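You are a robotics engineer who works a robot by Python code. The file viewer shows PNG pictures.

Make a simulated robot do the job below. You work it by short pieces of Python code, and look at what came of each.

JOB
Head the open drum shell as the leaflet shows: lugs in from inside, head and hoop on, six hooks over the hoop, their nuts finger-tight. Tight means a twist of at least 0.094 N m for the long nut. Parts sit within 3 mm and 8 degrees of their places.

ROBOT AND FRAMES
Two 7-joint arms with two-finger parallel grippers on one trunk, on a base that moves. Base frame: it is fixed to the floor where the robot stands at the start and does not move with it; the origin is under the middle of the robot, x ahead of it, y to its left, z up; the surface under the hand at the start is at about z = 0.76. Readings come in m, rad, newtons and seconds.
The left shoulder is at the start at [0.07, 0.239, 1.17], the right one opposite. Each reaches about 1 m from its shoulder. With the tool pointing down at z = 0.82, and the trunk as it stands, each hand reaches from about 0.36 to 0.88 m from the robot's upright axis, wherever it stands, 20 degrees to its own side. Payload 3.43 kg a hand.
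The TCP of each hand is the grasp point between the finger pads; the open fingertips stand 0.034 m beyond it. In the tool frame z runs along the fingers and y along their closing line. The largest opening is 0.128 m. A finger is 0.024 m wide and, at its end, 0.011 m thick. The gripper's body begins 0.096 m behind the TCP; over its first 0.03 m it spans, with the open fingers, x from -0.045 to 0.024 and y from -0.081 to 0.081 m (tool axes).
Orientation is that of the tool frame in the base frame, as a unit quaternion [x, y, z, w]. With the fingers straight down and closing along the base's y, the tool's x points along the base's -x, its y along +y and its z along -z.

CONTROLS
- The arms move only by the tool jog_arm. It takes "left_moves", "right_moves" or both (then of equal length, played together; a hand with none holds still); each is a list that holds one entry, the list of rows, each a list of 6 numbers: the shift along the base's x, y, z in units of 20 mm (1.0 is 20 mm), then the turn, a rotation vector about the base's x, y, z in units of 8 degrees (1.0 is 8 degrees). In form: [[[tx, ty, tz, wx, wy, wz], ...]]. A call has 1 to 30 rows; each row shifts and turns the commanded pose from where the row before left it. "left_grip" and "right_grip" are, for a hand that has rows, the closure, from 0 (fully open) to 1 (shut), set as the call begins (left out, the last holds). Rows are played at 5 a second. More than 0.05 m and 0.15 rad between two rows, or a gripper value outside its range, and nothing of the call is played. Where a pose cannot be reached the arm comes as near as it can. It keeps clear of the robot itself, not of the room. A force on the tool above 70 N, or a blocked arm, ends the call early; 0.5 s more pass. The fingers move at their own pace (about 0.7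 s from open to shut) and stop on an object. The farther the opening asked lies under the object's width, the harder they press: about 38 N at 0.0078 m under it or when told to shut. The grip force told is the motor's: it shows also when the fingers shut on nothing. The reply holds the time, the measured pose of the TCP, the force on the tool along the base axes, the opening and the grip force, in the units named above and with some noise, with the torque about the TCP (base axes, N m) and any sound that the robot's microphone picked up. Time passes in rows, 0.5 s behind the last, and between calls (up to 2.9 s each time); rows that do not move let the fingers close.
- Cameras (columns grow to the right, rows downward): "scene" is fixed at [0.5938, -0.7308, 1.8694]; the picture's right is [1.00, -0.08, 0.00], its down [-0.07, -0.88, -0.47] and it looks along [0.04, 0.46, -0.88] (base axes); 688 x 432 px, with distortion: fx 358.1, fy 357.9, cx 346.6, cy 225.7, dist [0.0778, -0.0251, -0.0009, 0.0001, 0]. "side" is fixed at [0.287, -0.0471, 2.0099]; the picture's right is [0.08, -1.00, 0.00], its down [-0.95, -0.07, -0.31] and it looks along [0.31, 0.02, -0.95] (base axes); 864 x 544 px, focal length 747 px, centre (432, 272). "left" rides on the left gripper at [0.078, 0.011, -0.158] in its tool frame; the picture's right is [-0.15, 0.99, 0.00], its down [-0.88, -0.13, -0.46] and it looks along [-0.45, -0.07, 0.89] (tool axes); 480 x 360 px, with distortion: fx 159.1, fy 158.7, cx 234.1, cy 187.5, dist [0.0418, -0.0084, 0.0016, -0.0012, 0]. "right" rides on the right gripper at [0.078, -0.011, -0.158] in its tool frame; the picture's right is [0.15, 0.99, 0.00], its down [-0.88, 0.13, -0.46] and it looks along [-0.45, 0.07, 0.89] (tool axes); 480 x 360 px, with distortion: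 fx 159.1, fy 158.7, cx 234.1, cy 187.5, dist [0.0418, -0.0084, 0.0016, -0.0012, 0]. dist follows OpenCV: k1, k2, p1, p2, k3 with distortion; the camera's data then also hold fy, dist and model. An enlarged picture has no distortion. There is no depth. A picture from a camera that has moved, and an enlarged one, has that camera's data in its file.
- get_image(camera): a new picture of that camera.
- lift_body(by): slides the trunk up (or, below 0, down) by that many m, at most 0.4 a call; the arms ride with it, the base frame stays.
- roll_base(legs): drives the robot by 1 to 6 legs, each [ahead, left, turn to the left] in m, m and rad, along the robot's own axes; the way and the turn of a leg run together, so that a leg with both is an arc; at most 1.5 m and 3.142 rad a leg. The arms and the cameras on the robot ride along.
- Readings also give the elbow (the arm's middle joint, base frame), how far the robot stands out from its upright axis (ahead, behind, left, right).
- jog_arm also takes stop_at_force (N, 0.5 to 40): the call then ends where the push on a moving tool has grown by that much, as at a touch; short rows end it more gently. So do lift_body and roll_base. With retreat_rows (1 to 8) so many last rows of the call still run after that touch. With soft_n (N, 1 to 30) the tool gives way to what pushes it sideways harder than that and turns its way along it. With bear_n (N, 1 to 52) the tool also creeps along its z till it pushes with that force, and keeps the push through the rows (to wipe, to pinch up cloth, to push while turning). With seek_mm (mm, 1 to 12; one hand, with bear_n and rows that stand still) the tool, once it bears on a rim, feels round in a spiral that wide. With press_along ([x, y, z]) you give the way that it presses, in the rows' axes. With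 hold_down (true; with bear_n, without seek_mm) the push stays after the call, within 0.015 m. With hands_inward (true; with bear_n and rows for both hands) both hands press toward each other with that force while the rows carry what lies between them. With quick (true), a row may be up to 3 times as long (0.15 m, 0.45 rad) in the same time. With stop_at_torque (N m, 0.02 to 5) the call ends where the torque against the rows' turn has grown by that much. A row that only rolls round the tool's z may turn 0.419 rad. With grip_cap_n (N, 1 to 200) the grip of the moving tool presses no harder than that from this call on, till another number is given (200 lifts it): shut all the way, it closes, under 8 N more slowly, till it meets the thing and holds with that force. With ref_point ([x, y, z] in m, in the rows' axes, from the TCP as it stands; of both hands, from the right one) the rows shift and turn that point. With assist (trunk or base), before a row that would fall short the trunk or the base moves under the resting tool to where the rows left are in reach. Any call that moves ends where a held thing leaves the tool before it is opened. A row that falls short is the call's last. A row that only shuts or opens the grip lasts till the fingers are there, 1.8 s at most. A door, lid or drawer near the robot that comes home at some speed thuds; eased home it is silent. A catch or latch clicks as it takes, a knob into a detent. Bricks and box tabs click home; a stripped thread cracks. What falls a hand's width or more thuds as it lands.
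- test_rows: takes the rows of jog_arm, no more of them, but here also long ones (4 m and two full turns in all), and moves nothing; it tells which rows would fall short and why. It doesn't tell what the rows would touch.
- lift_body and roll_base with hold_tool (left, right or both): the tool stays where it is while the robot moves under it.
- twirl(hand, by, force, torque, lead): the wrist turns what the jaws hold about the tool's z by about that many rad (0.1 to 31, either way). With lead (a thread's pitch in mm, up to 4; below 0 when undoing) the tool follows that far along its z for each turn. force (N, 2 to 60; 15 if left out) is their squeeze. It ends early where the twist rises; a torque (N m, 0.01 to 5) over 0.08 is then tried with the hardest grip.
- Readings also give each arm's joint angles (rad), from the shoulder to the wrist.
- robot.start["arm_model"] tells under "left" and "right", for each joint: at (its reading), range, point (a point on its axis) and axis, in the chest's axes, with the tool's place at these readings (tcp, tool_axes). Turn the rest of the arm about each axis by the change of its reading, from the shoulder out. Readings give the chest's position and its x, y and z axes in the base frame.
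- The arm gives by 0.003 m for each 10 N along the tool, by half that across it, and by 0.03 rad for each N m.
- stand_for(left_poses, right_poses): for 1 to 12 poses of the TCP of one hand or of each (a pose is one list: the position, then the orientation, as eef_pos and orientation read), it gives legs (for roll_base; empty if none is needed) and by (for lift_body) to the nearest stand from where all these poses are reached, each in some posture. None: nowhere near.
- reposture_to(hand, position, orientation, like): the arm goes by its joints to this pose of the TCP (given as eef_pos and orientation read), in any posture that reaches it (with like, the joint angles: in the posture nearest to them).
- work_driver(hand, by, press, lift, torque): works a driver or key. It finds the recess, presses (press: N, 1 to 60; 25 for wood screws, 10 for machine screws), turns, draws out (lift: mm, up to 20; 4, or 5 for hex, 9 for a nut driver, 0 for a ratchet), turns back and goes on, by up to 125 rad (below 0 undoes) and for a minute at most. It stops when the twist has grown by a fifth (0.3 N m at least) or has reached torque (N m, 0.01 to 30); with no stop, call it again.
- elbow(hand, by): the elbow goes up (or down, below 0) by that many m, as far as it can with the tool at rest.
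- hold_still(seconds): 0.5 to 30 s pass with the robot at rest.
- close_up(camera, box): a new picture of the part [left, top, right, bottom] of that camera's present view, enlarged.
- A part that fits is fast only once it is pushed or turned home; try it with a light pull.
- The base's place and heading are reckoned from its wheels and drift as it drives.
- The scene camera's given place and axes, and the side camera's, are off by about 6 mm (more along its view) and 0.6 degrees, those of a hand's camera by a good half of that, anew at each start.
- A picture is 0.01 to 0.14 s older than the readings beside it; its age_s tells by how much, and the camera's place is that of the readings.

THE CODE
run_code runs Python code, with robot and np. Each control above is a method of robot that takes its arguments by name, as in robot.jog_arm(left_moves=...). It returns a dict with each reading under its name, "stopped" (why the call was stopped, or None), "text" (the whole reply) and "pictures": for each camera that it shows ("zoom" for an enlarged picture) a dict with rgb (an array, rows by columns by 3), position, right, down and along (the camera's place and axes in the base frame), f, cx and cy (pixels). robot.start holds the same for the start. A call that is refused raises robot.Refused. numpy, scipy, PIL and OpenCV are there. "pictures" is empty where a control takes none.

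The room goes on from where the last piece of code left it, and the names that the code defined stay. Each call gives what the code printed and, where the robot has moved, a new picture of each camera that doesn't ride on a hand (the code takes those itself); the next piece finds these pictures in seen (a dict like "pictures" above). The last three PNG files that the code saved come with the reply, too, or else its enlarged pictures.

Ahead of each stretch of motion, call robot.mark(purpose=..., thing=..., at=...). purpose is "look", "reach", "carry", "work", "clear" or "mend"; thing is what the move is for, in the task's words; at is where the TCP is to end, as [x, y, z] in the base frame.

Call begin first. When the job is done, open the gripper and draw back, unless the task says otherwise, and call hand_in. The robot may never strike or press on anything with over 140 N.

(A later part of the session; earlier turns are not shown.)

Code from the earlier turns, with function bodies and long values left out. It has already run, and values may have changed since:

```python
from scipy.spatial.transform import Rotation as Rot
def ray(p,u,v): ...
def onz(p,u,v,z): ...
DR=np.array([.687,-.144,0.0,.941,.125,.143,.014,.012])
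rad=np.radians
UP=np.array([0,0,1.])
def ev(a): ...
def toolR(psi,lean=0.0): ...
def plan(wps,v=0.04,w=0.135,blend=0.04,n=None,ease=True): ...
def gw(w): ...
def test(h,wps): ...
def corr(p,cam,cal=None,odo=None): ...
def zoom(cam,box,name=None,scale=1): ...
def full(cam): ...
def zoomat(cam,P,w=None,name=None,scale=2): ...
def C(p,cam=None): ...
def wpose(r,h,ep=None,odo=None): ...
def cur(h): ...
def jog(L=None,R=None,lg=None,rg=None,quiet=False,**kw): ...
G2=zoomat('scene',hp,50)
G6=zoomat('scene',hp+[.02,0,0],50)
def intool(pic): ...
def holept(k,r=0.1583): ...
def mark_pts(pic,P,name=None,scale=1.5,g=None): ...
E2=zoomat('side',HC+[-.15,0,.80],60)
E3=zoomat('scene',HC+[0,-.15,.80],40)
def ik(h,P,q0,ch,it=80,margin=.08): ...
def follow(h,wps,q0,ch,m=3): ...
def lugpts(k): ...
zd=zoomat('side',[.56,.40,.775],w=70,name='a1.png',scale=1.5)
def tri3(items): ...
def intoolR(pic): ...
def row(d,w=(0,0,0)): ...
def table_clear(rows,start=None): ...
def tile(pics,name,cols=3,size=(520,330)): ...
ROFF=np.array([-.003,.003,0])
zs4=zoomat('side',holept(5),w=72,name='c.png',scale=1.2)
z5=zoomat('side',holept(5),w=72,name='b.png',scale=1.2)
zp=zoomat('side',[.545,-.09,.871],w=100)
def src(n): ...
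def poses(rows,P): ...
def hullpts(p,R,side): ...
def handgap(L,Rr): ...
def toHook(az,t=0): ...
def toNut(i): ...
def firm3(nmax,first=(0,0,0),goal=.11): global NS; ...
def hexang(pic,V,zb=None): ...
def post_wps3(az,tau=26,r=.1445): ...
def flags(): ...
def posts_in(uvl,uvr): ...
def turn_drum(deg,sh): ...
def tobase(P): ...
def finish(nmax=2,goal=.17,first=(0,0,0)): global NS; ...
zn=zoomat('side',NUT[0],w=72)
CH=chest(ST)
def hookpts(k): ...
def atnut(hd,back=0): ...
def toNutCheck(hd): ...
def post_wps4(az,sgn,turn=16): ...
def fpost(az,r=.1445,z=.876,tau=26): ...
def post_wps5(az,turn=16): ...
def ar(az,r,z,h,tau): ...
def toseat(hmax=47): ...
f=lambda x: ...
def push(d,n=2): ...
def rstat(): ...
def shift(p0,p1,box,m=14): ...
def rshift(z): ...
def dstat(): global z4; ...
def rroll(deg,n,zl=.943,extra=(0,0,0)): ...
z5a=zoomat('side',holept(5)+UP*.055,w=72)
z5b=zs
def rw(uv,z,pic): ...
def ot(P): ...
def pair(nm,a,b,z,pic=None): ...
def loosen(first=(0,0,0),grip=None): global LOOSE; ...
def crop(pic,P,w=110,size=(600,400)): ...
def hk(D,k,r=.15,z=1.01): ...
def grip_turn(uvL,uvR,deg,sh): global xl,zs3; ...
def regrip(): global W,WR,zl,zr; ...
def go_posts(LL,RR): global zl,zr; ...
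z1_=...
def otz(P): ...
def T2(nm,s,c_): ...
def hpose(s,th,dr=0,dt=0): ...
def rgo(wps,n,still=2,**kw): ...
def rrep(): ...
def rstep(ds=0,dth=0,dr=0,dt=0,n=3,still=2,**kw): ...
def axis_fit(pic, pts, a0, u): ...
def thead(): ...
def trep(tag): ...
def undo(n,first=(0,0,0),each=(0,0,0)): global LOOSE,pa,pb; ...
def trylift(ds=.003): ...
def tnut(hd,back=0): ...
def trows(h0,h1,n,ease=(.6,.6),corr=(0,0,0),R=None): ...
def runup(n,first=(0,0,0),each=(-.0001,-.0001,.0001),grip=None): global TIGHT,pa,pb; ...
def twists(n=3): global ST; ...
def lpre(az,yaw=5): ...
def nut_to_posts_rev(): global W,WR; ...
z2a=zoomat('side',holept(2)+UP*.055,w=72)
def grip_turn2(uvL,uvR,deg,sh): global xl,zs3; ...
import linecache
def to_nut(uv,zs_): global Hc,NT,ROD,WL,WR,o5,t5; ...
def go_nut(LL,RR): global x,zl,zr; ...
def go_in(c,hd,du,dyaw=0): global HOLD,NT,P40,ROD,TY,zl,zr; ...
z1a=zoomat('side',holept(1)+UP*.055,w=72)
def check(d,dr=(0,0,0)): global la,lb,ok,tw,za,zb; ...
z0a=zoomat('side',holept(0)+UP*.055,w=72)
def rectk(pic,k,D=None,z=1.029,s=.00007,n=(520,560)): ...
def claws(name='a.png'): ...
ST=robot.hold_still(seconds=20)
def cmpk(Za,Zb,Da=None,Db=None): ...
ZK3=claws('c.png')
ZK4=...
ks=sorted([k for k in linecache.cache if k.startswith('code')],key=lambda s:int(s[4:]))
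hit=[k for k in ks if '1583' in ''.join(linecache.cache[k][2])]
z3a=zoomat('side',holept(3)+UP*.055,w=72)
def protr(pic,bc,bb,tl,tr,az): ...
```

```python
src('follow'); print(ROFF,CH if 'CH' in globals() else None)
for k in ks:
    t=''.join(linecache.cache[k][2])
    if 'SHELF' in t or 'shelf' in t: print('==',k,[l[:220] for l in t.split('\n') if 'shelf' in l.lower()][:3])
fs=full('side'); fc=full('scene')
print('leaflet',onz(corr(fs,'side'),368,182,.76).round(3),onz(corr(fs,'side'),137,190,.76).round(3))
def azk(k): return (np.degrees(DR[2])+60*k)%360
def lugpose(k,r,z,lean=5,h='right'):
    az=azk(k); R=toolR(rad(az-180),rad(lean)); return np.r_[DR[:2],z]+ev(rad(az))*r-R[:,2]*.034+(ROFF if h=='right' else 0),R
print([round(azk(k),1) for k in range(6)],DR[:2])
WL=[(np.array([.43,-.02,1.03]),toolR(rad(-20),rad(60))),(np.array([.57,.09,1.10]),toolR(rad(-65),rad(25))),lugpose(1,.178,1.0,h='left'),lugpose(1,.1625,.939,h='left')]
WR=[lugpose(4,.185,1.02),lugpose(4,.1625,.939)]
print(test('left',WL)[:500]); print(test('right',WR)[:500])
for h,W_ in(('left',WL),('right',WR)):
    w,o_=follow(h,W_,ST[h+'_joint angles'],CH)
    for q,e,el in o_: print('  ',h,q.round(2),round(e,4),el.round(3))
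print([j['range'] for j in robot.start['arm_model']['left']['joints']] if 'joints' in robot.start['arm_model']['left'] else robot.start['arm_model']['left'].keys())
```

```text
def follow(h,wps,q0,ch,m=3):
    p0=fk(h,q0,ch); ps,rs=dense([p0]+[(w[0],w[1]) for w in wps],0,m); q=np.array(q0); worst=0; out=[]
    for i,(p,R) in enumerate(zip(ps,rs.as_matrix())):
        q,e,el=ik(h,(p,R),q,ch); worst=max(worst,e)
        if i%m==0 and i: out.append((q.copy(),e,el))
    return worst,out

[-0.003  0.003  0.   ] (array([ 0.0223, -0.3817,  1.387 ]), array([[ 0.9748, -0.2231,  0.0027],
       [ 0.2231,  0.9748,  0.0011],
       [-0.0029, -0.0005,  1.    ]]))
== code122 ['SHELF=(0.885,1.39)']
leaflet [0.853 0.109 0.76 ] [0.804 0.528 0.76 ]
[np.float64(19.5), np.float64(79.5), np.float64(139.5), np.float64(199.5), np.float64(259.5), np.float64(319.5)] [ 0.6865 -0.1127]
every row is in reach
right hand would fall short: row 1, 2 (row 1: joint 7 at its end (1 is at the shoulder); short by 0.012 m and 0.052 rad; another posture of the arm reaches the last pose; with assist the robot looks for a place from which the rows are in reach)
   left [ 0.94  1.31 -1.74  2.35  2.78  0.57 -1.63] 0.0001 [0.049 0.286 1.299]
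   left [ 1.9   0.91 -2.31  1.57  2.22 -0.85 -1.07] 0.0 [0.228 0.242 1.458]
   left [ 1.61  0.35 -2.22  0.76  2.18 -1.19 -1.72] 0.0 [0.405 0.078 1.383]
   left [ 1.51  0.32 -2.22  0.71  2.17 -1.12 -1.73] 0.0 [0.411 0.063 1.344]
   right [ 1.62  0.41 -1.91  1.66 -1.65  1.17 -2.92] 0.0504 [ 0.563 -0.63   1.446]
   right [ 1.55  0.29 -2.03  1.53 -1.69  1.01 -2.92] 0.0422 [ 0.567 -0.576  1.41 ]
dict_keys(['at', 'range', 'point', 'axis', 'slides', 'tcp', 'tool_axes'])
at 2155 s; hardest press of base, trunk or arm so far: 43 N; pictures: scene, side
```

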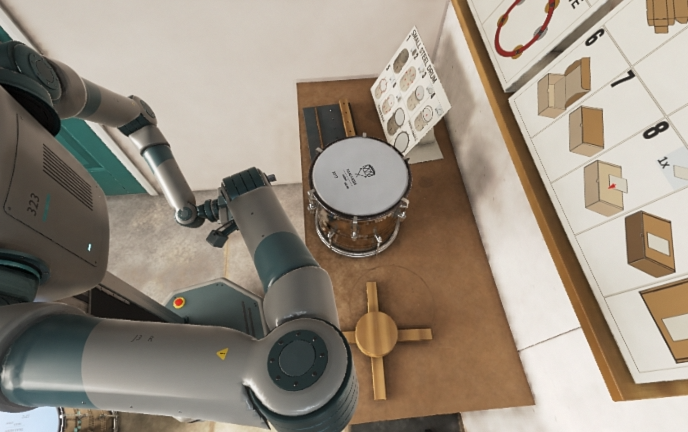

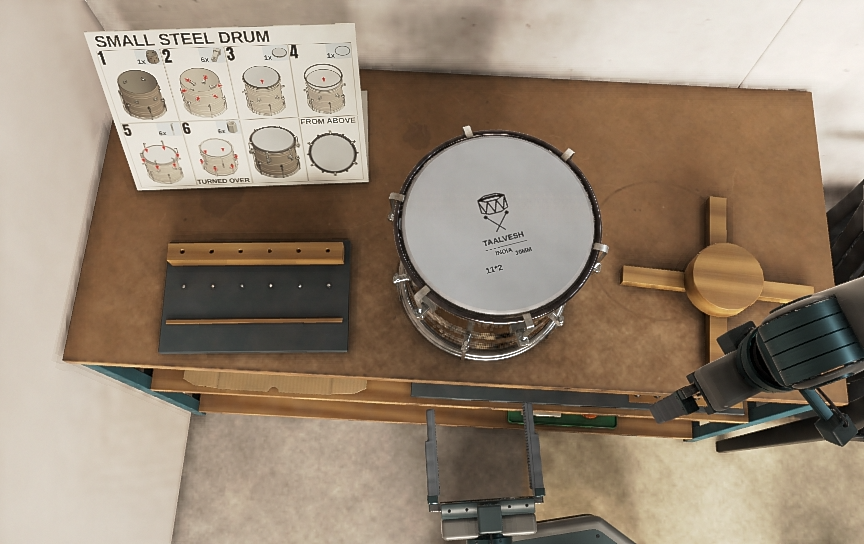

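```python
print({k:ST[k] for k in ST if 'chest' in k}); print(robot.start['arm_model']['left']['range'])
for lean in (15,22):
    WR=[lugpose(4,.20,1.0,lean),lugpose(4,.159,.938,lean)]
    print(lean,test('right',WR)[:300])
    w,o_=follow('right',WR,ST['right_joint angles'],CH)
    for q,e,el in o_: print('  ',q.round(2),round(e,4),el.round(3))
for lean in (15,22):
    WL=[(np.array([.49,.04,.975]),toolR(rad(-35),rad(68))),(np.array([.62,.115,1.02]),toolR(rad(-78),rad(35))),lugpose(1,.19,.975,lean,h='left'),lugpose(1,.159,.938,lean,h='left')]
    print(lean,test('left',WL)[:300])
    w,o_=follow('left',WL,ST['left_joint angles'],CH)
    for q,e,el in o_: print('  ',q.round(2),round(e,4),el.round(3))
print(ST['left_joint angles'],ST['right_joint angles'])
def tri2(a,b): P,res=tri3([(fs,*a),(fc,*b)]); print(P.round(3),res)
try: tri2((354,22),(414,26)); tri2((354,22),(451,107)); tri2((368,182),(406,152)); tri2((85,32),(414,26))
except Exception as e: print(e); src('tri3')
```

```text
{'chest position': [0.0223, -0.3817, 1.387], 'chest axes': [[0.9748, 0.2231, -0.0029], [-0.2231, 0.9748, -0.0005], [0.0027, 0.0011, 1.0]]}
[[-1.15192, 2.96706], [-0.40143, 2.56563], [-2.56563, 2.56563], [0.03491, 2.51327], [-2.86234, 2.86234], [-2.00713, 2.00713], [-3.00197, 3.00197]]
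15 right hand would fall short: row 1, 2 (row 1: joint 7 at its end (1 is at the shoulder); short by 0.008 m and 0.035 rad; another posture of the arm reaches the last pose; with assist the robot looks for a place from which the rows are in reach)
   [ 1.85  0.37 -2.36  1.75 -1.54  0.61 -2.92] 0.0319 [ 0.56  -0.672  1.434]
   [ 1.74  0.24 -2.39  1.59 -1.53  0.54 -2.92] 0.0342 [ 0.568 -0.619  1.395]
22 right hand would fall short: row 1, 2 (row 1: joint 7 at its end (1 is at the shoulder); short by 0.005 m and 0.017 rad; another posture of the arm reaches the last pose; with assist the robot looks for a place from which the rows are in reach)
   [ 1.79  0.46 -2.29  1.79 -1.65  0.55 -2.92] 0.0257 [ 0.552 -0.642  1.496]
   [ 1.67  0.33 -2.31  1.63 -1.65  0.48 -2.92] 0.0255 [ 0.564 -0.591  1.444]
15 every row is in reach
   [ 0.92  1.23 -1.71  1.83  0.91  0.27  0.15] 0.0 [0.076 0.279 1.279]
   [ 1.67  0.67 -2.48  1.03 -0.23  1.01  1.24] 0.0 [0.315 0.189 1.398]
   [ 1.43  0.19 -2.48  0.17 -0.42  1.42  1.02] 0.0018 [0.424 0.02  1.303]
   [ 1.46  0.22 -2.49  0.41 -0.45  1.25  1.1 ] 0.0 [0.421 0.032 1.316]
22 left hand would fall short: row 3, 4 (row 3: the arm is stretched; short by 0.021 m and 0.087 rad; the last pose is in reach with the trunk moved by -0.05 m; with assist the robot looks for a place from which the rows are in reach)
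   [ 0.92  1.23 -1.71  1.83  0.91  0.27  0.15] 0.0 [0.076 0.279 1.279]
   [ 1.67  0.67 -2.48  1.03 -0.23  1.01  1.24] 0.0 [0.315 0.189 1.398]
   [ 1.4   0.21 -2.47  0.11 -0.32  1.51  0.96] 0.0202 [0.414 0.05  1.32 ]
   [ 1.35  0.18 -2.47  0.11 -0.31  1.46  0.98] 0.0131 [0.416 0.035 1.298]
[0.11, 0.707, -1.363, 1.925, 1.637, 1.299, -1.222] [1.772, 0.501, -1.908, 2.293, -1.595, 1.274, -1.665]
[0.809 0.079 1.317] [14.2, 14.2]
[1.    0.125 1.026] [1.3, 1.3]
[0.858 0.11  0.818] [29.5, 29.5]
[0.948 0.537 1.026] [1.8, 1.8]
at 2155 s; hardest press of base, trunk or arm so far: 43 N; pictures: scene, side
```

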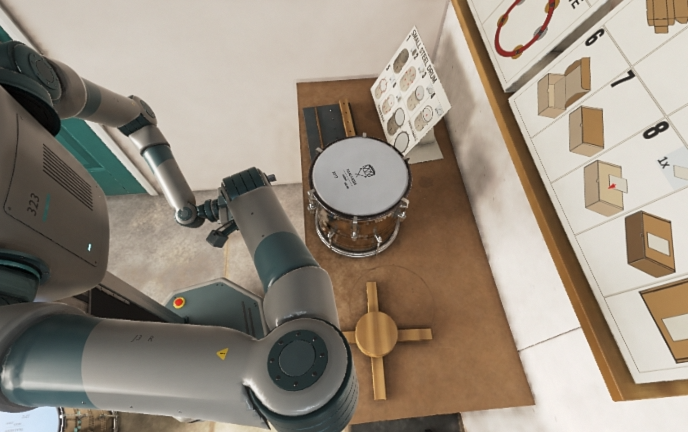

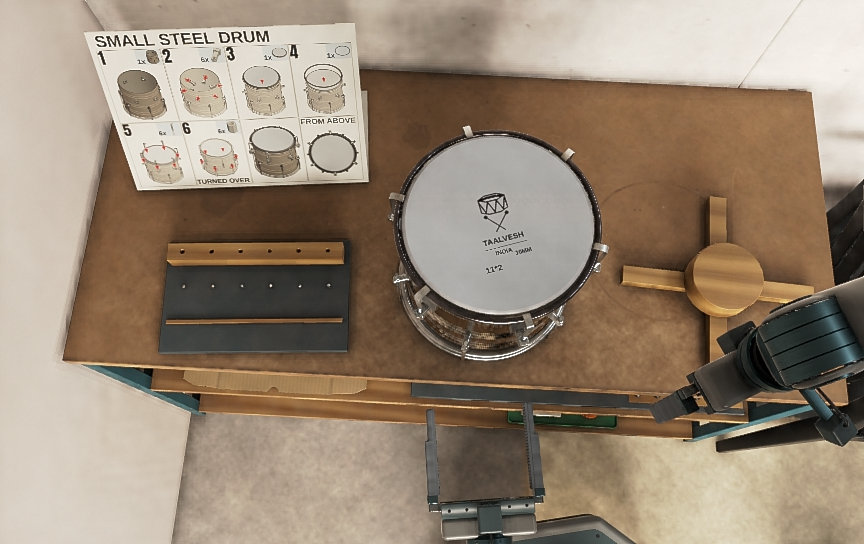

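```python
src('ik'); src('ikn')
for lean in (10,20,28):
    T=lugpose(4,.159,.938,lean)
    for q0 in ([1.4,.29,-2.17,1.79,-2.5,.8,-2.2],[1.2,.3,-1.5,1.6,-2.0,1.2,-2.5],[1.0,.4,-1.0,1.5,-2.3,1.2,-2.5]):
        q,e,el=ik('right',T,np.array(q0),CH); print(lean,q.round(2),round(e,4),el.round(3))
def lugpose2(k,r,z,lean,h='right'):
    az=azk(k); R=toolR(rad(az),rad(-lean)); return np.r_[DR[:2],z]+ev(rad(az))*r-R[:,2]*.034+(ROFF if h=='right' else 0),R
WR=[(np.array([.56,-.36,1.11]),toolR(rad(-35))),lugpose2(4,.19,1.0,8),lugpose2(4,.159,.938,8)]
print(test('right',WR)[:300]); w,o_=follow('right',WR,ST['right_joint angles'],CH)
for q,e,el in o_: print('  ',q.round(2),round(e,4),el.round(3))
```

```text
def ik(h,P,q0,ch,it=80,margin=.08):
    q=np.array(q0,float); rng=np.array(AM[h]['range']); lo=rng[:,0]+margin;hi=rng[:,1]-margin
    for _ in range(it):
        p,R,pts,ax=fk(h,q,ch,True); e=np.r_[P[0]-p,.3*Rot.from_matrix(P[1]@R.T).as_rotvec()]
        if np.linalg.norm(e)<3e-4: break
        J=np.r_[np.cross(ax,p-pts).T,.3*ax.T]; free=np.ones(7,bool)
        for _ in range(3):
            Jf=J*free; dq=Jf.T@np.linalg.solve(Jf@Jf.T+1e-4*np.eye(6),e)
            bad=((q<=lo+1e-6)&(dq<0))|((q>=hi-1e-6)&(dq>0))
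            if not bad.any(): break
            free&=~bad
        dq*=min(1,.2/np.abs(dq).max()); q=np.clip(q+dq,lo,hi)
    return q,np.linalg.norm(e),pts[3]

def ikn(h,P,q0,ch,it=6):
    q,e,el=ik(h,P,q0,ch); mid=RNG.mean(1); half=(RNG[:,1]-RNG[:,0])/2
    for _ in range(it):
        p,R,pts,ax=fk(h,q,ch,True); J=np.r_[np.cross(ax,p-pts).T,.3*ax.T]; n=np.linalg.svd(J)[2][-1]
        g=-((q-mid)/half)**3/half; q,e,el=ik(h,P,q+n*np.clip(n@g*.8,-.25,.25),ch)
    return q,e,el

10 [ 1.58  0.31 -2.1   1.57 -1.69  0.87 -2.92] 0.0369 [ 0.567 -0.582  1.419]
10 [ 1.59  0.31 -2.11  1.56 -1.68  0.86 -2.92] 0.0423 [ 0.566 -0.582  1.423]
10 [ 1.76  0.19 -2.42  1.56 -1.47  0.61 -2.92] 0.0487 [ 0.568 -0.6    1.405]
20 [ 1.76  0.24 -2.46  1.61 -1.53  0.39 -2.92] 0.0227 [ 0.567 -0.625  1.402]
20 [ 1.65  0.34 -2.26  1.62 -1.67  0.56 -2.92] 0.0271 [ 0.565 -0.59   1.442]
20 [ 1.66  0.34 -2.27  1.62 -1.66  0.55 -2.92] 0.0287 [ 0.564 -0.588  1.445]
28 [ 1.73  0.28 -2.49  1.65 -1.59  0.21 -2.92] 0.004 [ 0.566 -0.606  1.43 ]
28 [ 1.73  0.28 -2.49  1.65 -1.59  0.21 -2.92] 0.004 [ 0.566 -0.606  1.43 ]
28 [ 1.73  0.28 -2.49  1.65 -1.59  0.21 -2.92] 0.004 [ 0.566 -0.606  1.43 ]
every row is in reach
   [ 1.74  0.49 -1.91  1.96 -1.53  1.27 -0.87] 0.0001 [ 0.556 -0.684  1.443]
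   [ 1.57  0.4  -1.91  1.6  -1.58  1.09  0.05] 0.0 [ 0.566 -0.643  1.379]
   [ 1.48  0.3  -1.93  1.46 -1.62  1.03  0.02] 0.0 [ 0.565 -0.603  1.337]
at 2155 s; hardest press of base, trunk or arm so far: 43 N; pictures: scene, side
```

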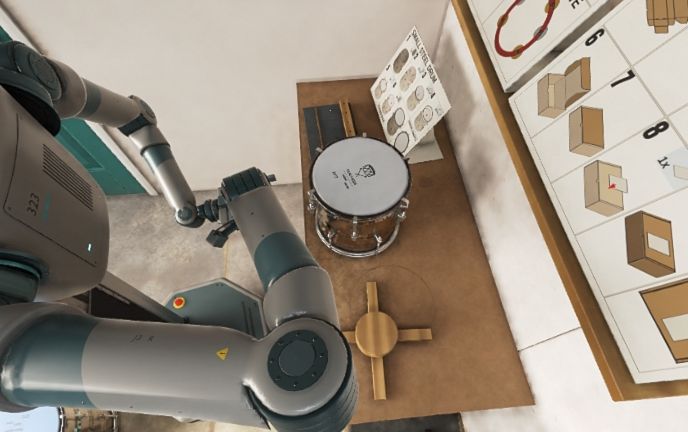

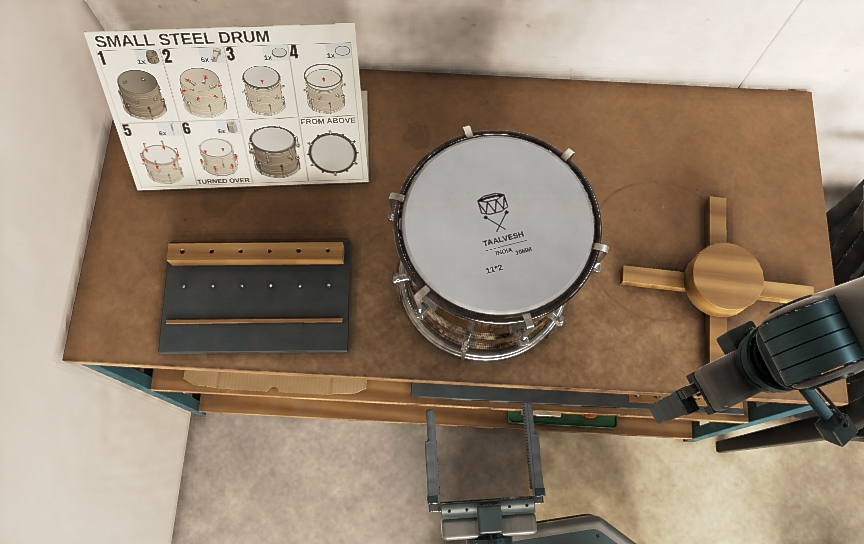

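```python
def jpath(h,rows):
    q=np.array(ST[h+'_joint angles']); Q=[q]; E=[]; EL_=[]
    for P_ in poses(rows,cur(h)):
        q,e,el=ik(h,P_,q,CH); Q.append(q); E.append(e); EL_.append(el)
    return np.array(Q),np.array(E),np.array(EL_)
def clr(h,rows):
    o=[]
    for P_ in poses(rows,cur(h)):
        H=hullpts(*P_,h); p,R=P_; H=np.r_[H,[p+R@[x,y,z] for x in(-.012,.012) for y in(-.075,.075) for z in(.034,0,-.04)]] if len(o)<3 else H
        r=np.hypot(*(H[:,:2]-DR[:2]).T); o.append(float(np.hypot(np.maximum(r-.168,0),np.maximum(H[:,2]-1.033,0)).min().round(3)))
    return o
PL1=lugpose(1,.186,.958,10,'left'); PR1=lugpose2(4,.186,.962,25)
for WL in ([ar(158,.26,.93,-20,-25),ar(125,.24,.945,-55,-42),ar(98,.22,.965,-82,-65),PL1],[ar(160,.27,.95,-15,-35),ar(125,.24,.96,-52,-55),ar(98,.22,.965,-82,-72),PL1]):
    rowsL=plan([cur('left')]+WL,v=.035,w=.12,blend=.04); Q,E,EL_=jpath('left',rowsL)
    print(len(rowsL),robot.test_rows(left_moves=[rowsL.tolist()])['text'][:200],abs(np.diff(Q,axis=0)).max().round(2),E.max().round(4),Q[::4].round(2),Q[-1].round(2),clr('left',rowsL),table_clear(rowsL).min())
WR=[(np.array([.555,-.375,1.09]),toolR(rad(-40),rad(-10))),PR1]
rowsR=plan([cur('right')]+WR,v=.035,w=.13,blend=.05); Q,E,EL_=jpath('right',rowsR)
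print(len(rowsR),robot.test_rows(right_moves=[rowsR.tolist()])['text'][:200],abs(np.diff(Q,axis=0)).max().round(2),E.max().round(4),Q[::4].round(2),EL_[-1].round(3),clr('right',rowsR))
```

```text
23 every row is in reach 0.2 0.0001 [[ 0.11  0.71 -1.36  1.92  1.64  1.3  -1.22]
 [ 0.24  1.   -1.39  2.1   1.92  0.95 -1.23]
 [ 0.53  1.26 -1.42  2.06  2.26  0.31 -1.28]
 [ 0.98  1.18 -1.54  1.64  2.33 -0.48 -1.37]
 [ 1.24  0.9  -1.61  1.2   2.14 -1.01 -1.43]
 [ 1.38  0.53 -1.71  0.73  1.98 -1.3  -1.69]] [ 1.39  0.33 -1.77  0.48  1.89 -1.35 -1.87] [0.078, 0.078, 0.077, 0.078, 0.079, 0.081, 0.081, 0.078, 0.071, 0.066, 0.063, 0.062, 0.06, 0.056, 0.051, 0.046, 0.043, 0.039, 0.033, 0.025, 0.016, 0.011, 0.008] 0.205
23 every row is in reach 0.49 0.0182 [[ 0.11  0.71 -1.36  1.92  1.64  1.3  -1.22]
 [ 0.22  0.98 -1.36  2.18  2.07  1.03 -1.39]
 [ 0.86  1.25 -1.76  2.28  2.78  0.65 -1.63]
 [ 1.69  1.09 -2.49  1.85  2.78 -0.07 -1.51]
 [ 1.67  0.85 -2.32  1.39  2.4  -0.68 -1.33]
 [ 1.57  0.51 -2.25  0.85  2.37 -1.09 -1.68]] [ 1.48  0.29 -2.23  0.48  2.34 -1.25 -1.93] [0.079, 0.079, 0.079, 0.08, 0.083, 0.085, 0.086, 0.086, 0.08, 0.071, 0.065, 0.061, 0.06, 0.057, 0.053, 0.048, 0.044, 0.041, 0.037, 0.029, 0.018, 0.011, 0.008] 0.234
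20 every row is in reach 0.14 0.0003 [[ 1.77  0.5  -1.91  2.29 -1.6   1.27 -1.66]
 [ 1.74  0.53 -1.91  2.15 -1.53  1.25 -1.46]
 [ 1.7   0.56 -1.91  2.01 -1.47  1.21 -1.14]
 [ 1.64  0.59 -1.91  1.89 -1.46  1.1  -0.8 ]
 [ 1.54  0.58 -1.9   1.78 -1.58  0.9  -0.38]
 [ 1.45  0.55 -1.9   1.7  -1.75  0.77  0.05]] [ 0.551 -0.709  1.333] [0.155, 0.143, 0.128, 0.141, 0.133, 0.125, 0.118, 0.112, 0.106, 0.099, 0.088, 0.074, 0.061, 0.05, 0.039, 0.029, 0.02, 0.013, 0.008, 0.006]
at 2155 s; hardest press of base, trunk or arm so far: 43 N; pictures: scene, side
```

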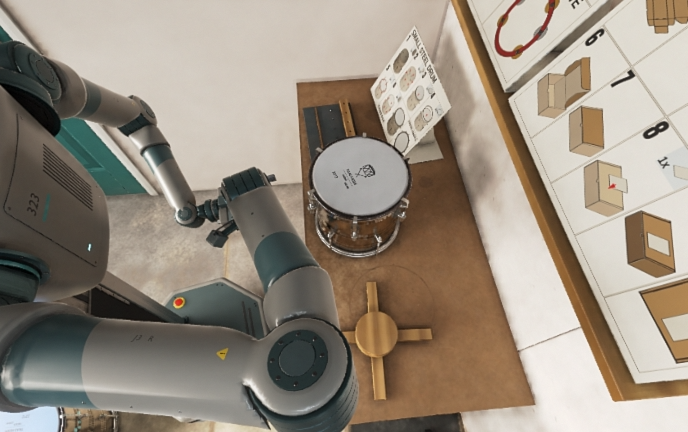

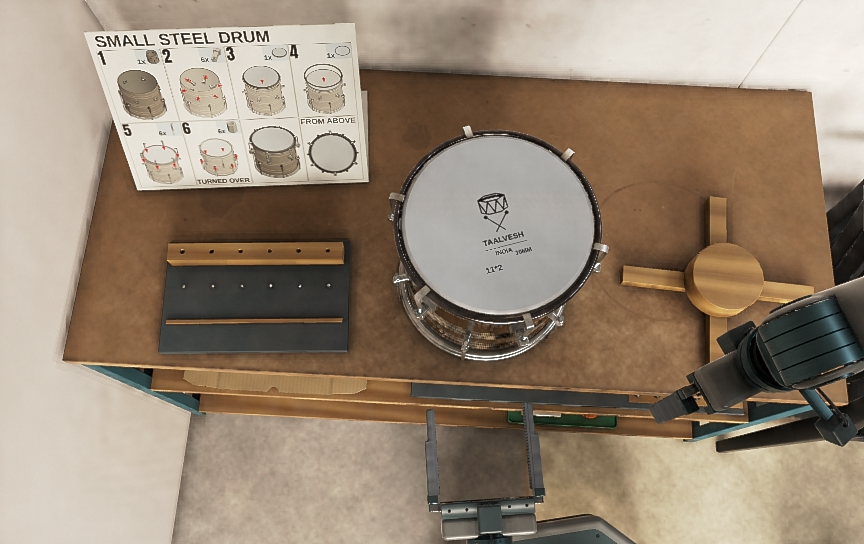

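```python
WL=[ar(158,.26,.93,-20,-25),ar(125,.24,.945,-55,-42),ar(98,.22,.965,-82,-65),PL1]
rowsL=plan([cur('left')]+WL,v=.035,w=.12,blend=.04); n=len(rowsL)
rowsR=plan([cur('right')]+WR,v=.035,w=.13,blend=.05,n=n)
tl=robot.test_rows(left_moves=[rowsL.tolist()],right_moves=[rowsR.tolist()])['text'][:200]; print(tl,handgap(rowsL,rowsR).min()); assert 'short' not in tl
robot.mark(purpose='mend',thing='lug 1',at=PL1[0].tolist())
jog(rowsL,rowsR,lg=gw(.032),rg=gw(.034),quiet=True); print(flags())
for h,T in(('left',PL1),('right',PR1)): p,R=cur(h); print(h,(p-T[0]).round(4),np.degrees(Rot.from_matrix(R@T[1].T).as_rotvec()).round(1),ST[h+'_ft_force'],ST[h+'_joint angles'])
zl=zoom('left',[175,140,295,230],'a.png',2); zr=zoom('right',[180,110,300,200],'b.png',2)
zc=zoomat('scene',holept(4)+UP*.02,w=60,name='c.png',scale=1.5)
```

```text
every row is in reach 0.232
(None, [])
left [ 0.0014  0.0019 -0.0014] [ 0.2  0.3 -0.1] [0.2, -1.1, -0.3] [1.386, 0.365, -1.688, 0.572, 1.803, -1.365, -1.812]
right [ 0.0007 -0.0011  0.0016] [-0.2  0.   0. ] [0.3, 0.3, 0.2] [1.471, 0.564, -1.913, 1.744, -1.775, 0.764, 0.086]
at 2161 s; hardest press of base, trunk or arm so far: 43 N; pictures: scene, side, a.png, b.png, c.png
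```

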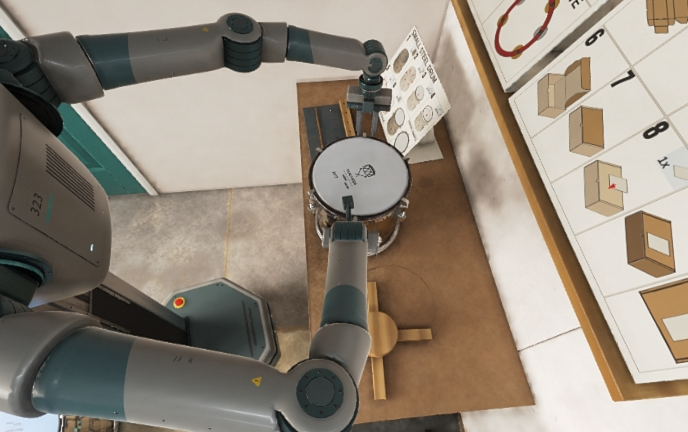

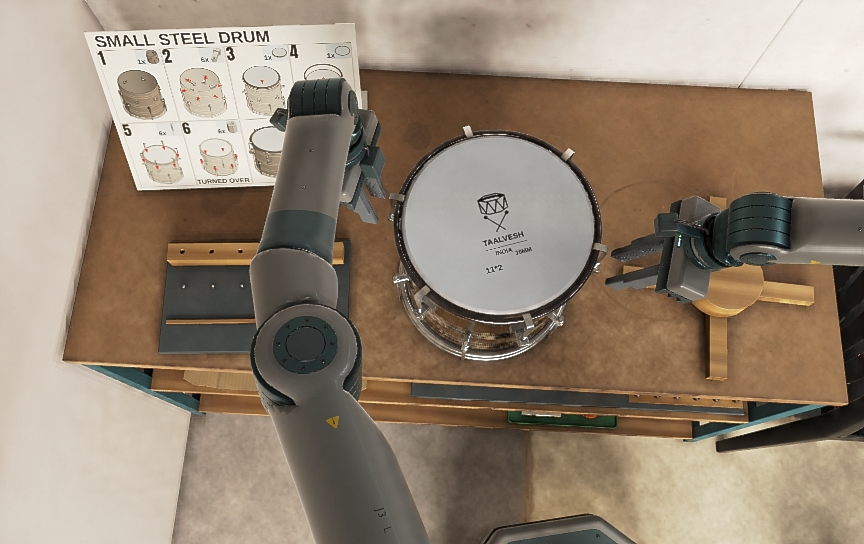

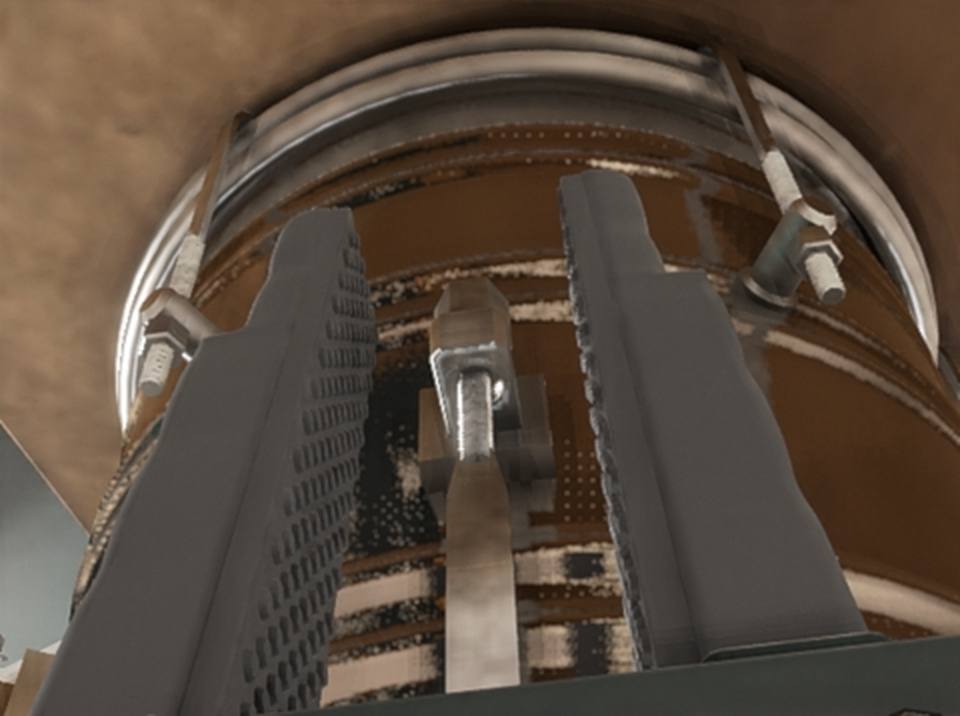

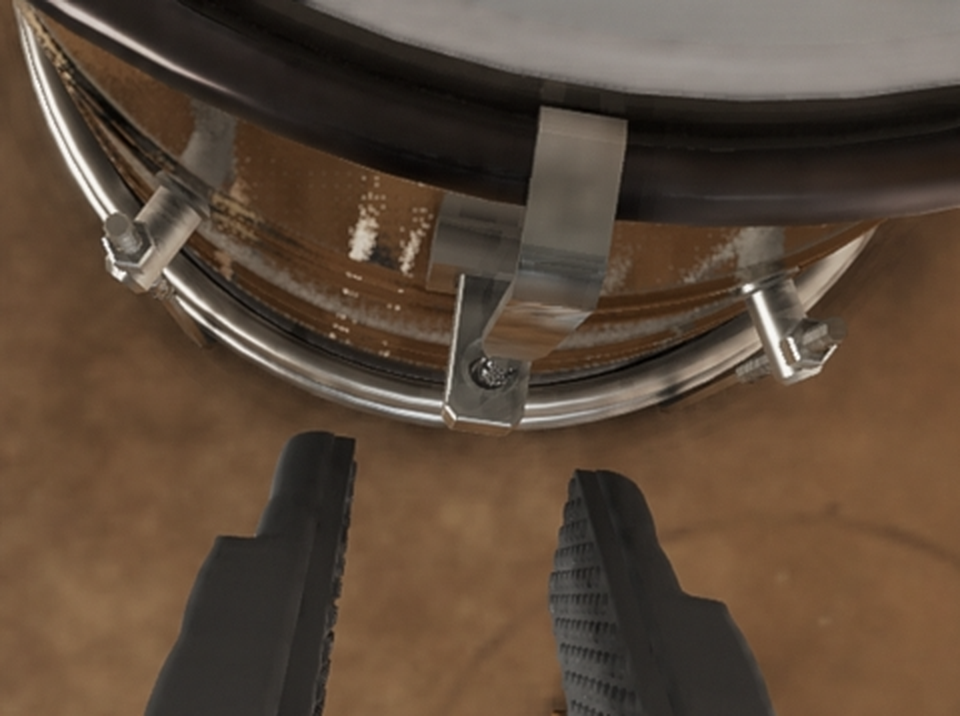

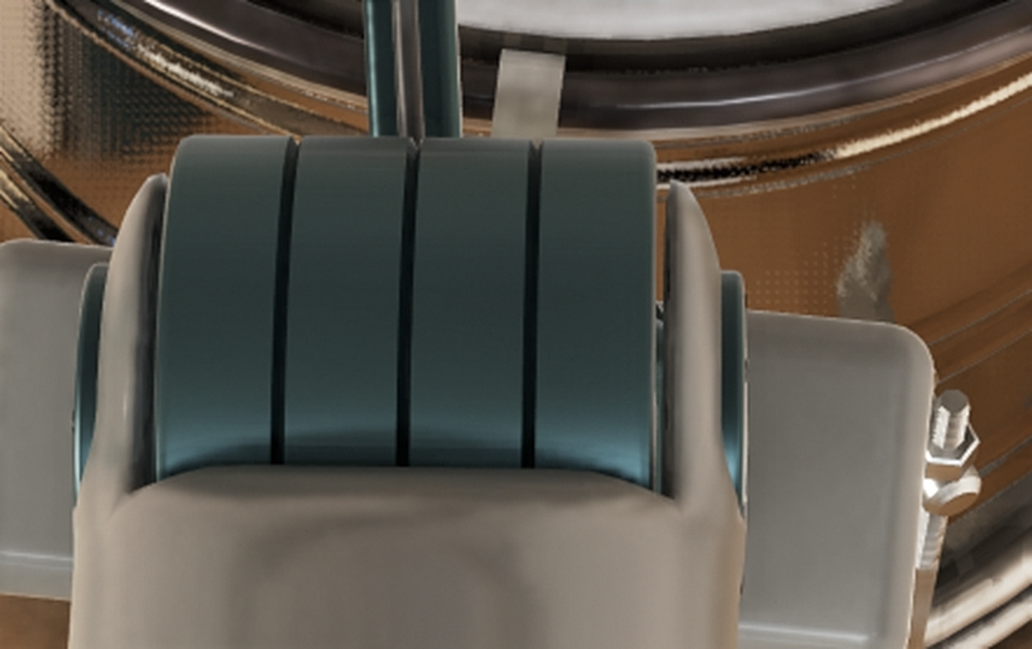

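```python
def hw(h,uv,z,pic):
    p,R=wpose(pic['st'],h); o,d=ray((intool if h=='left' else intoolR)(pic),uv[0]/2,uv[1]/2); o=p+R@o; d=R@d; return o+d*(z-o[2])/d[2]
def rt(P,k): o=ev(rad(azk(k))); v=P-np.r_[DR[:2],0]; return (np.array([v@o,v@np.cross(UP,o),P[2]])*1000).round(1)
for z in(.943,.9457,.948):
    a,b=hw('left',(441,350),z,zl),hw('left',(495,344),z,zl); c,d=hw('left',(420,461),z+.006,zl),hw('left',(553,449),z+.006,zl)
    print('L tip',rt((a+b)/2,1),'w %.1f'%(np.linalg.norm(a-b)*1e3),'block',rt(c,1),rt(d,1),'w %.1f'%(np.linalg.norm(c-d)*1e3))
print('L posts',rt(hw('left',(150,385),.893,zl),1),rt(hw('left',(833,296),.893,zl),1),'tcp tip',rt(cur('left')[0]+cur('left')[1][:,2]*.034,1))
a,b=hw('right',(456,421),.9457,zr),hw('right',(511,427),.9457,zr); print('R tip',rt((a+b)/2,4),'w %.1f'%(np.linalg.norm(a-b)*1e3),'hole',rt(hw('right',(492,372),.9457,zr),4),'block',rt(hw('right',(432,253),.9517,zr),4))
print('R claw',rt(hw('right',(541,107),1.028,zr),4),rt(hw('right',(627,120),1.028,zr),4),'posts',rt(hw('right',(118,225),.893,zr),4),rt(hw('right',(833,330),.893,zr),4),'tip',rt(cur('right')[0]+cur('right')[1][:,2]*.034,4))
zA=zoomat('side',holept(1)+UP*.02,w=72); zB=zoomat('side',holept(4)+UP*.02,w=72)
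def tips(h,w):
    p,R=cur(h); return np.array([p+R@[x,y,.034] for x in(-.012,.012) for y in(-w/2,w/2)])
tile([mark_pts(zA,np.r_[lugpts(1),tips('left',.032)],None,1),mark_pts(zB,np.r_[lugpts(4),tips('right',.034)],None,1)],'a.png',2,(864,544))
```

```text
L tip [161.6   1.9 943. ] w 10.0 block [141.   14.3 949. ] [139.8 -11.1 949. ] w 25.4
L tip [163.5   1.6 945.7] w 9.9 block [143.3  13.9 951.7] [142.1 -11.1 951.7] w 25.0
L tip [165.1   1.5 948. ] w 9.7 block [145.2  13.5 954. ] [144.  -11.1 954. ] w 24.7
L posts [127.7  81.5 893. ] [127. -78. 893.] tcp tip [188.2  -0.9 956.6]
R tip [166.4   3.  945.7] w 9.8 hole [157.1   3.3 945.7] block [139.5 -10.1 951.7]
R claw [ 140.7   -2.6 1028. ] [ 140.6    7.2 1028. ] posts [128.8 -75.2 893. ] [129.   82.1 893. ] tip [184.6  -2.6 963.5]
at 2161 s; hardest press of base, trunk or arm so far: 43 N; pictures: a.png
```

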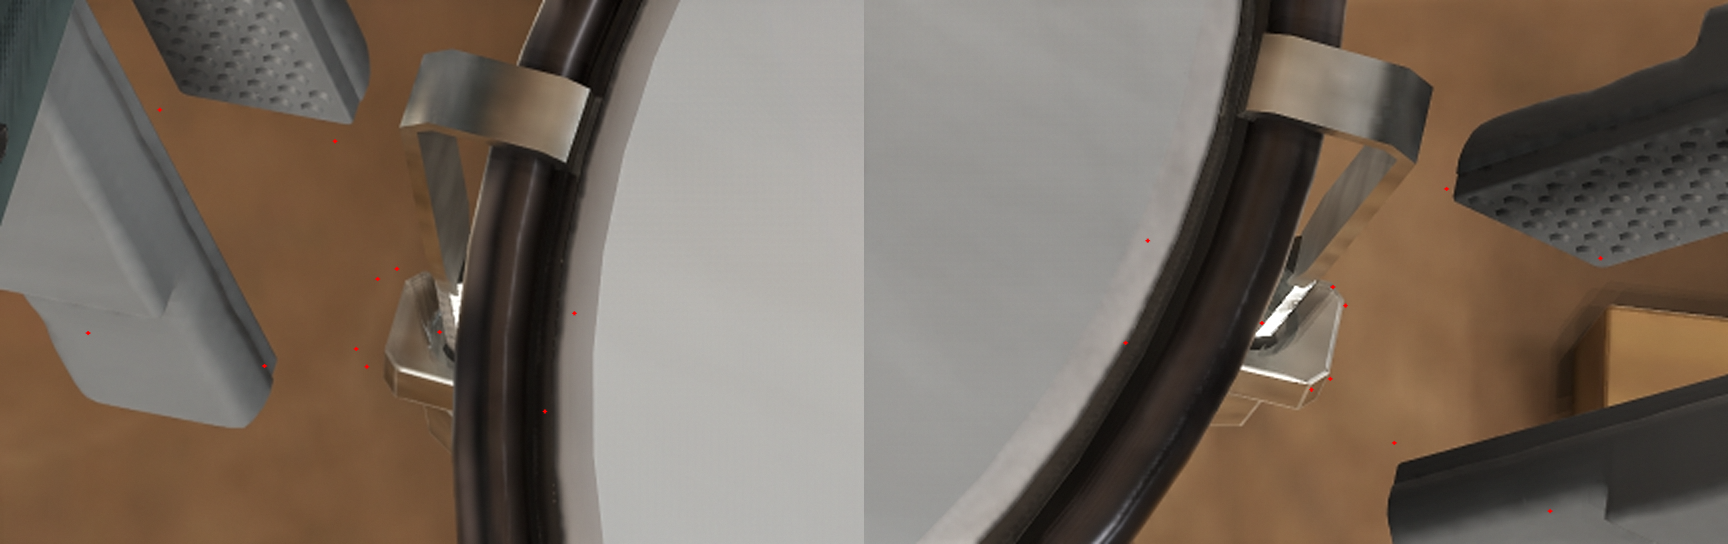

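```python
def tgt(h,k,r,t,z):
    p,R=cur(h); o=ev(rad(azk(k))); return np.r_[DR[:2],z]+o*r+np.cross(UP,o)*t-R[:,2]*.034
dL=tgt('left',1,.1595,.0022,.940)-cur('left')[0]; dR=tgt('right',4,.1565,.0024,.938)-cur('right')[0]; print(dL.round(4),dR.round(4))
f=(.2,.3,.3,.2)
L=np.array([row(dL*a) for a in f]); Rr=np.array([row(dR*a) for a in f])
tl=robot.test_rows(left_moves=[L.tolist()],right_moves=[Rr.tolist()])['text'][:200]; assert 'short' not in tl,tl
robot.mark(purpose='mend',thing='lug 1',at=(cur('left')[0]+dL).tolist())
jog(L,Rr,stop_at_force=5,quiet=True); print(flags(),ST['left_ft_force'],ST['right_ft_force'])
def both():
    global zl,zr,zA,zB
    print('tips',rt(cur('left')[0]+cur('left')[1][:,2]*.034,1),rt(cur('right')[0]+cur('right')[1][:,2]*.034,4))
    zl=zoom('left',[195,150,275,210],'a.png',2); zr=zoom('right',[195,135,285,202],'b.png',2)
    zA=zoomat('side',holept(1)+UP*.02,w=72); zB=zoomat('side',holept(4)+UP*.02,w=72)
    tile([mark_pts(zA,np.r_[lugpts(1),tips('left',ST['left_gripper_width'])],None,1),mark_pts(zB,np.r_[lugpts(4),tips('right',ST['right_gripper_width'])],None,1)],'c.png',2,(864,544))
both()
```

```text
[-0.0083 -0.0276 -0.0166] [ 0.01    0.0268 -0.0255]
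(None, []) [-0.4, 0.2, -0.9] [1.0, 1.4, 0.6]
tips [159.    1.5 941.7] [157.1   1.1 937.5]
at 2164 s; hardest press of base, trunk or arm so far: 43 N; pictures: scene, side, a.png, b.png, c.png
```

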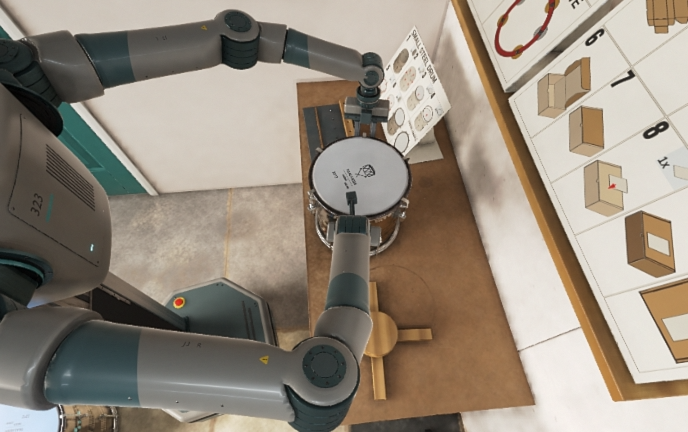

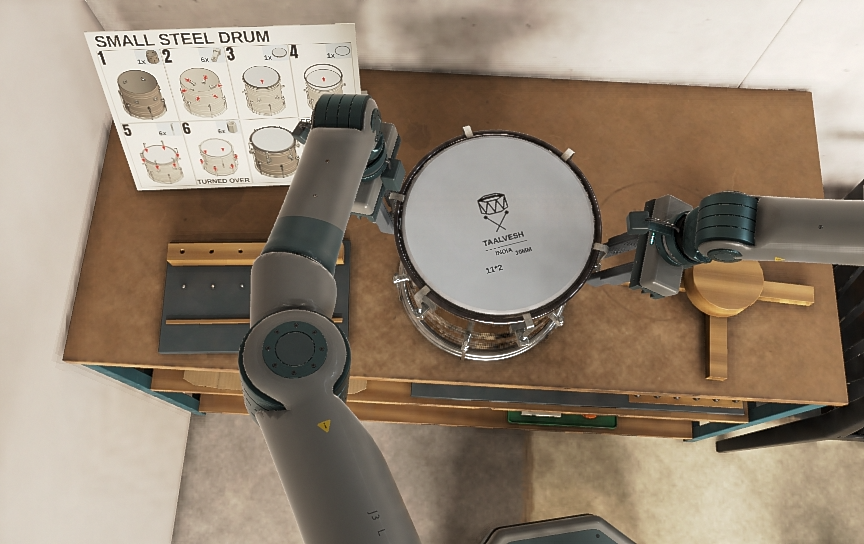

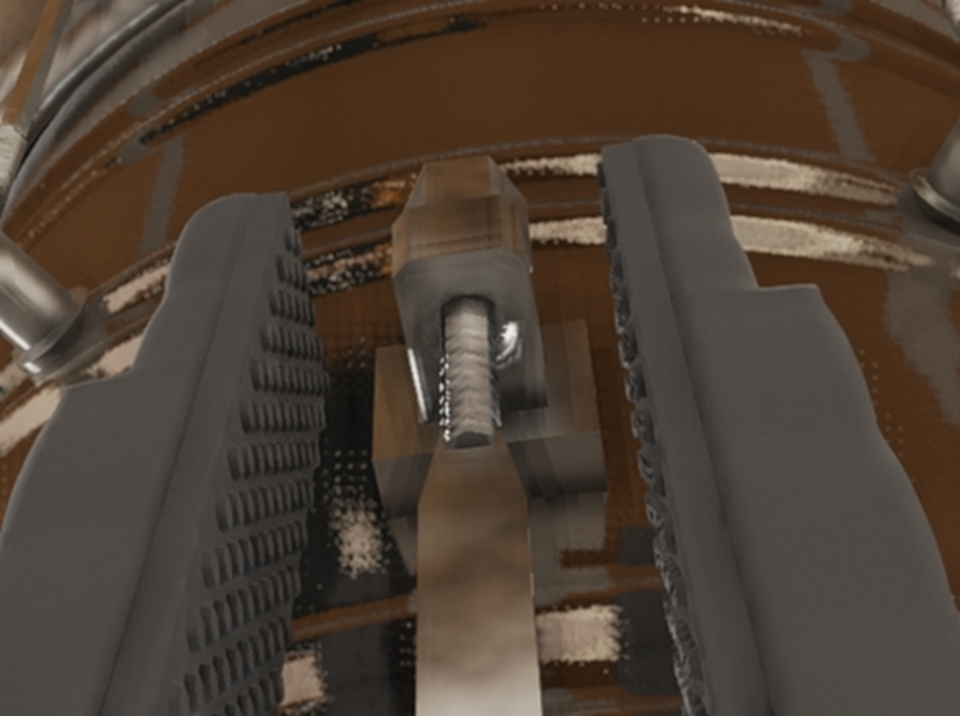

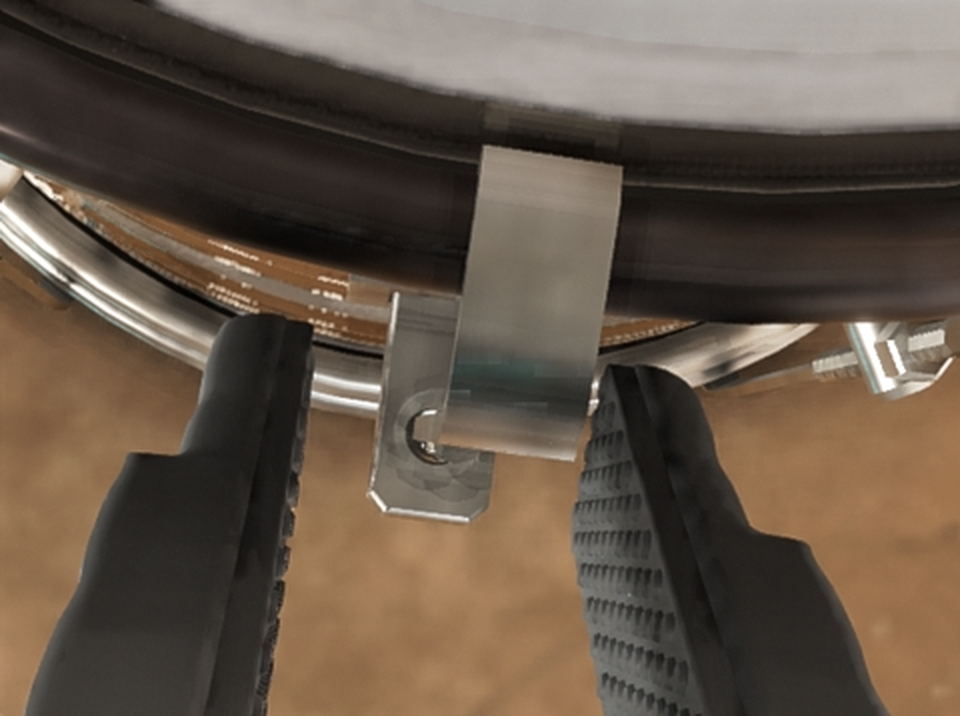

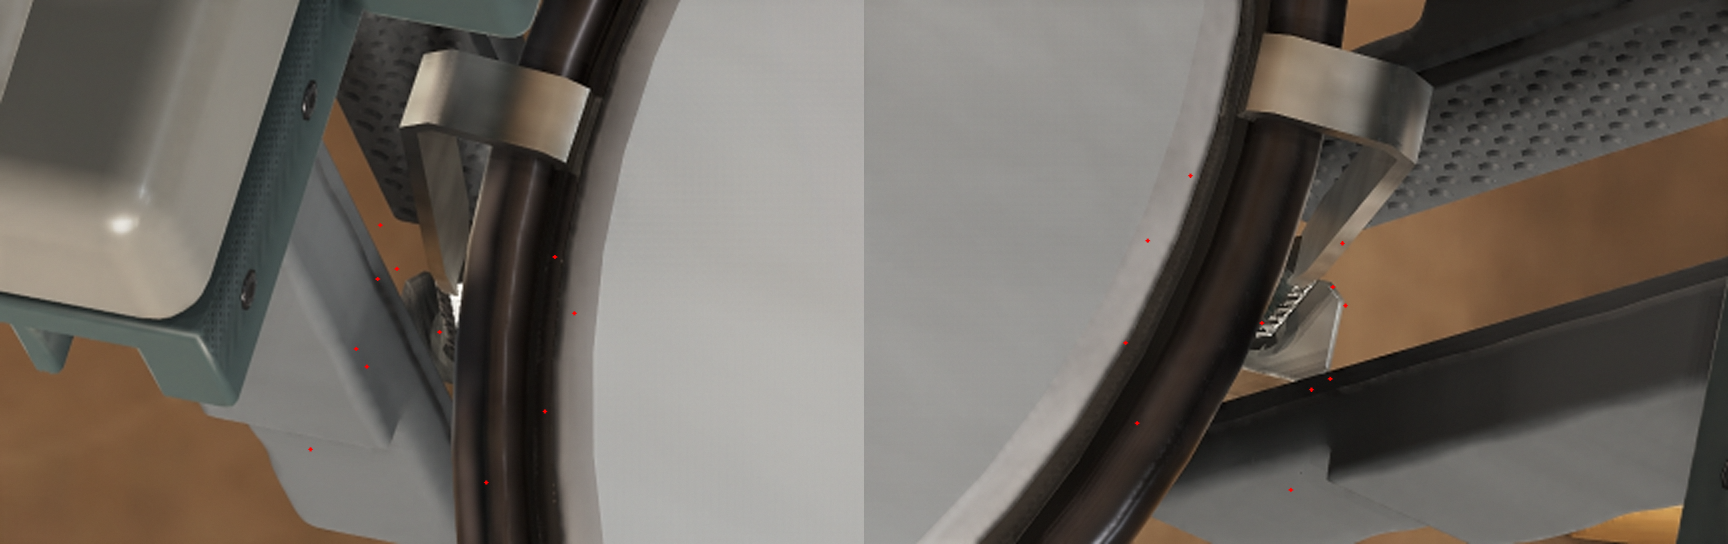

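```python
for z in(.943,.9457,.948,.950):
    a,b=hw('left',(413,259),z,zl),hw('left',(500,247),z,zl); c,d=hw('left',(372,461),z+.006,zl),hw('left',(600,431),z+.006,zl)
    print('L tip',rt((a+b)/2,1),'w %.1f'%(np.linalg.norm(a-b)*1e3),'block',rt(c,1),rt(d,1),'w %.1f'%(np.linalg.norm(c-d)*1e3),'hole',rt(hw('left',(470,338),z,zl),1))
for z in(.943,.9457,.948):
    a,b=hw('right',(385,513),z,zr),hw('right',(469,520),z,zr); c,d=hw('right',(370,490),z,zr),hw('right',(489,505),z,zr); print('R tip',rt((a+b)/2,4),'w %.1f'%(np.linalg.norm(a-b)*1e3),'full w %.1f'%(np.linalg.norm(c-d)*1e3),rt((c+d)/2,4))
```

```text
L tip [162.1   0.8 943. ] w 9.4 block [140.5  13.7 949. ] [140.5 -11.9 949. ] w 25.7 hole [151.1   1.  943. ]
L tip [163.7   0.6 945.7] w 9.3 block [142.5  13.3 951.7] [142.5 -11.9 951.7] w 25.2 hole [152.9   0.8 945.7]
L tip [165.1   0.5 948. ] w 9.2 block [144.2  13.  954. ] [144.2 -11.9 954. ] w 24.9 hole [154.4   0.6 948. ]
L tip [166.2   0.3 950. ] w 9.0 block [145.7  12.7 956. ] [145.7 -11.9 956. ] w 24.6 hole [155.7   0.5 950. ]
R tip [167.6   1.  943. ] w 10.0 full w 14.3 [165.3   1.1 943. ]
R tip [167.6   0.9 945.7] w 9.9 full w 14.1 [165.3   0.9 945.7]
R tip [167.5   0.7 948. ] w 9.8 full w 13.9 [165.3   0.7 948. ]
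at 2164 s; hardest press of base, trunk or arm so far: 43 N; pictures: none, as the robot has not moved
```

```python
o1=ev(rad(azk(1))); t1=np.cross(UP,o1)
robot.mark(purpose='mend',thing='lug 1',at=(cur('left')[0]+o1*.0035).tolist())
jog([row(-UP*.0024-t1*.0002),np.zeros(6),np.zeros(6),np.zeros(6),np.zeros(6)],[row(UP*.0005),np.zeros(6),np.zeros(6),np.zeros(6),np.zeros(6)],lg=1,rg=1,quiet=True)
def prep_():
    FL=np.array(ST.get('left_mean force',ST['left_ft_force'])); FR=np.array(ST.get('right_mean force',ST['right_ft_force']))
    print(ST['clock'],'L',rt(cur('left')[0]+cur('left')[1][:,2]*.034,1),'F(r,t,z)',np.round([FL@o1,FL@t1,FL[2]],1),ST['left_gripper_width'],'| R',rt(cur('right')[0]+cur('right')[1][:,2]*.034,4),np.round([FR@o1,FR@t1,FR[2]],1),ST['right_gripper_width'],flags())
prep_(); p0=zoom('left',[195,150,275,210]); q0=zoom('right',[195,135,285,202])
def pull(dl,dr,n=4,still=3,ex=(0,0,0)):
    jog(np.r_[np.tile(row((o1*dl+np.array(ex))/n),(n,1)),np.zeros((still,6))],np.r_[np.tile(row(-o1*dr/n),(n,1)),np.zeros((still,6))],stop_at_force=25,quiet=True); prep_()
if .0125<ST['left_gripper_width']<.0145 and .0125<ST['right_gripper_width']<.0145: pull(.002,.002)
p1=zoom('left',[195,150,275,210]); q1=zoom('right',[195,135,285,202])
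tile([p0,p1,q0,q1],'a.png',2,(800,600))
```

```text
2165.4 L [159.4   1.2 941.5] F(r,t,z) [-1.5 -0.1  3.9] 0.0137 | R [155.3   0.7 937. ] [ 1.3  2.  -0.4] 0.0135 (None, [])
2167.0 L [159.4   0.7 940.8] F(r,t,z) [-2.3  0.6  5.1] 0.0137 | R [155.3   0.7 937.1] [ 5.7  0.7 -0.2] 0.0135 (None, [])
at 2167 s; hardest press of base, trunk or arm so far: 43 N; pictures: scene, side, a.png
```

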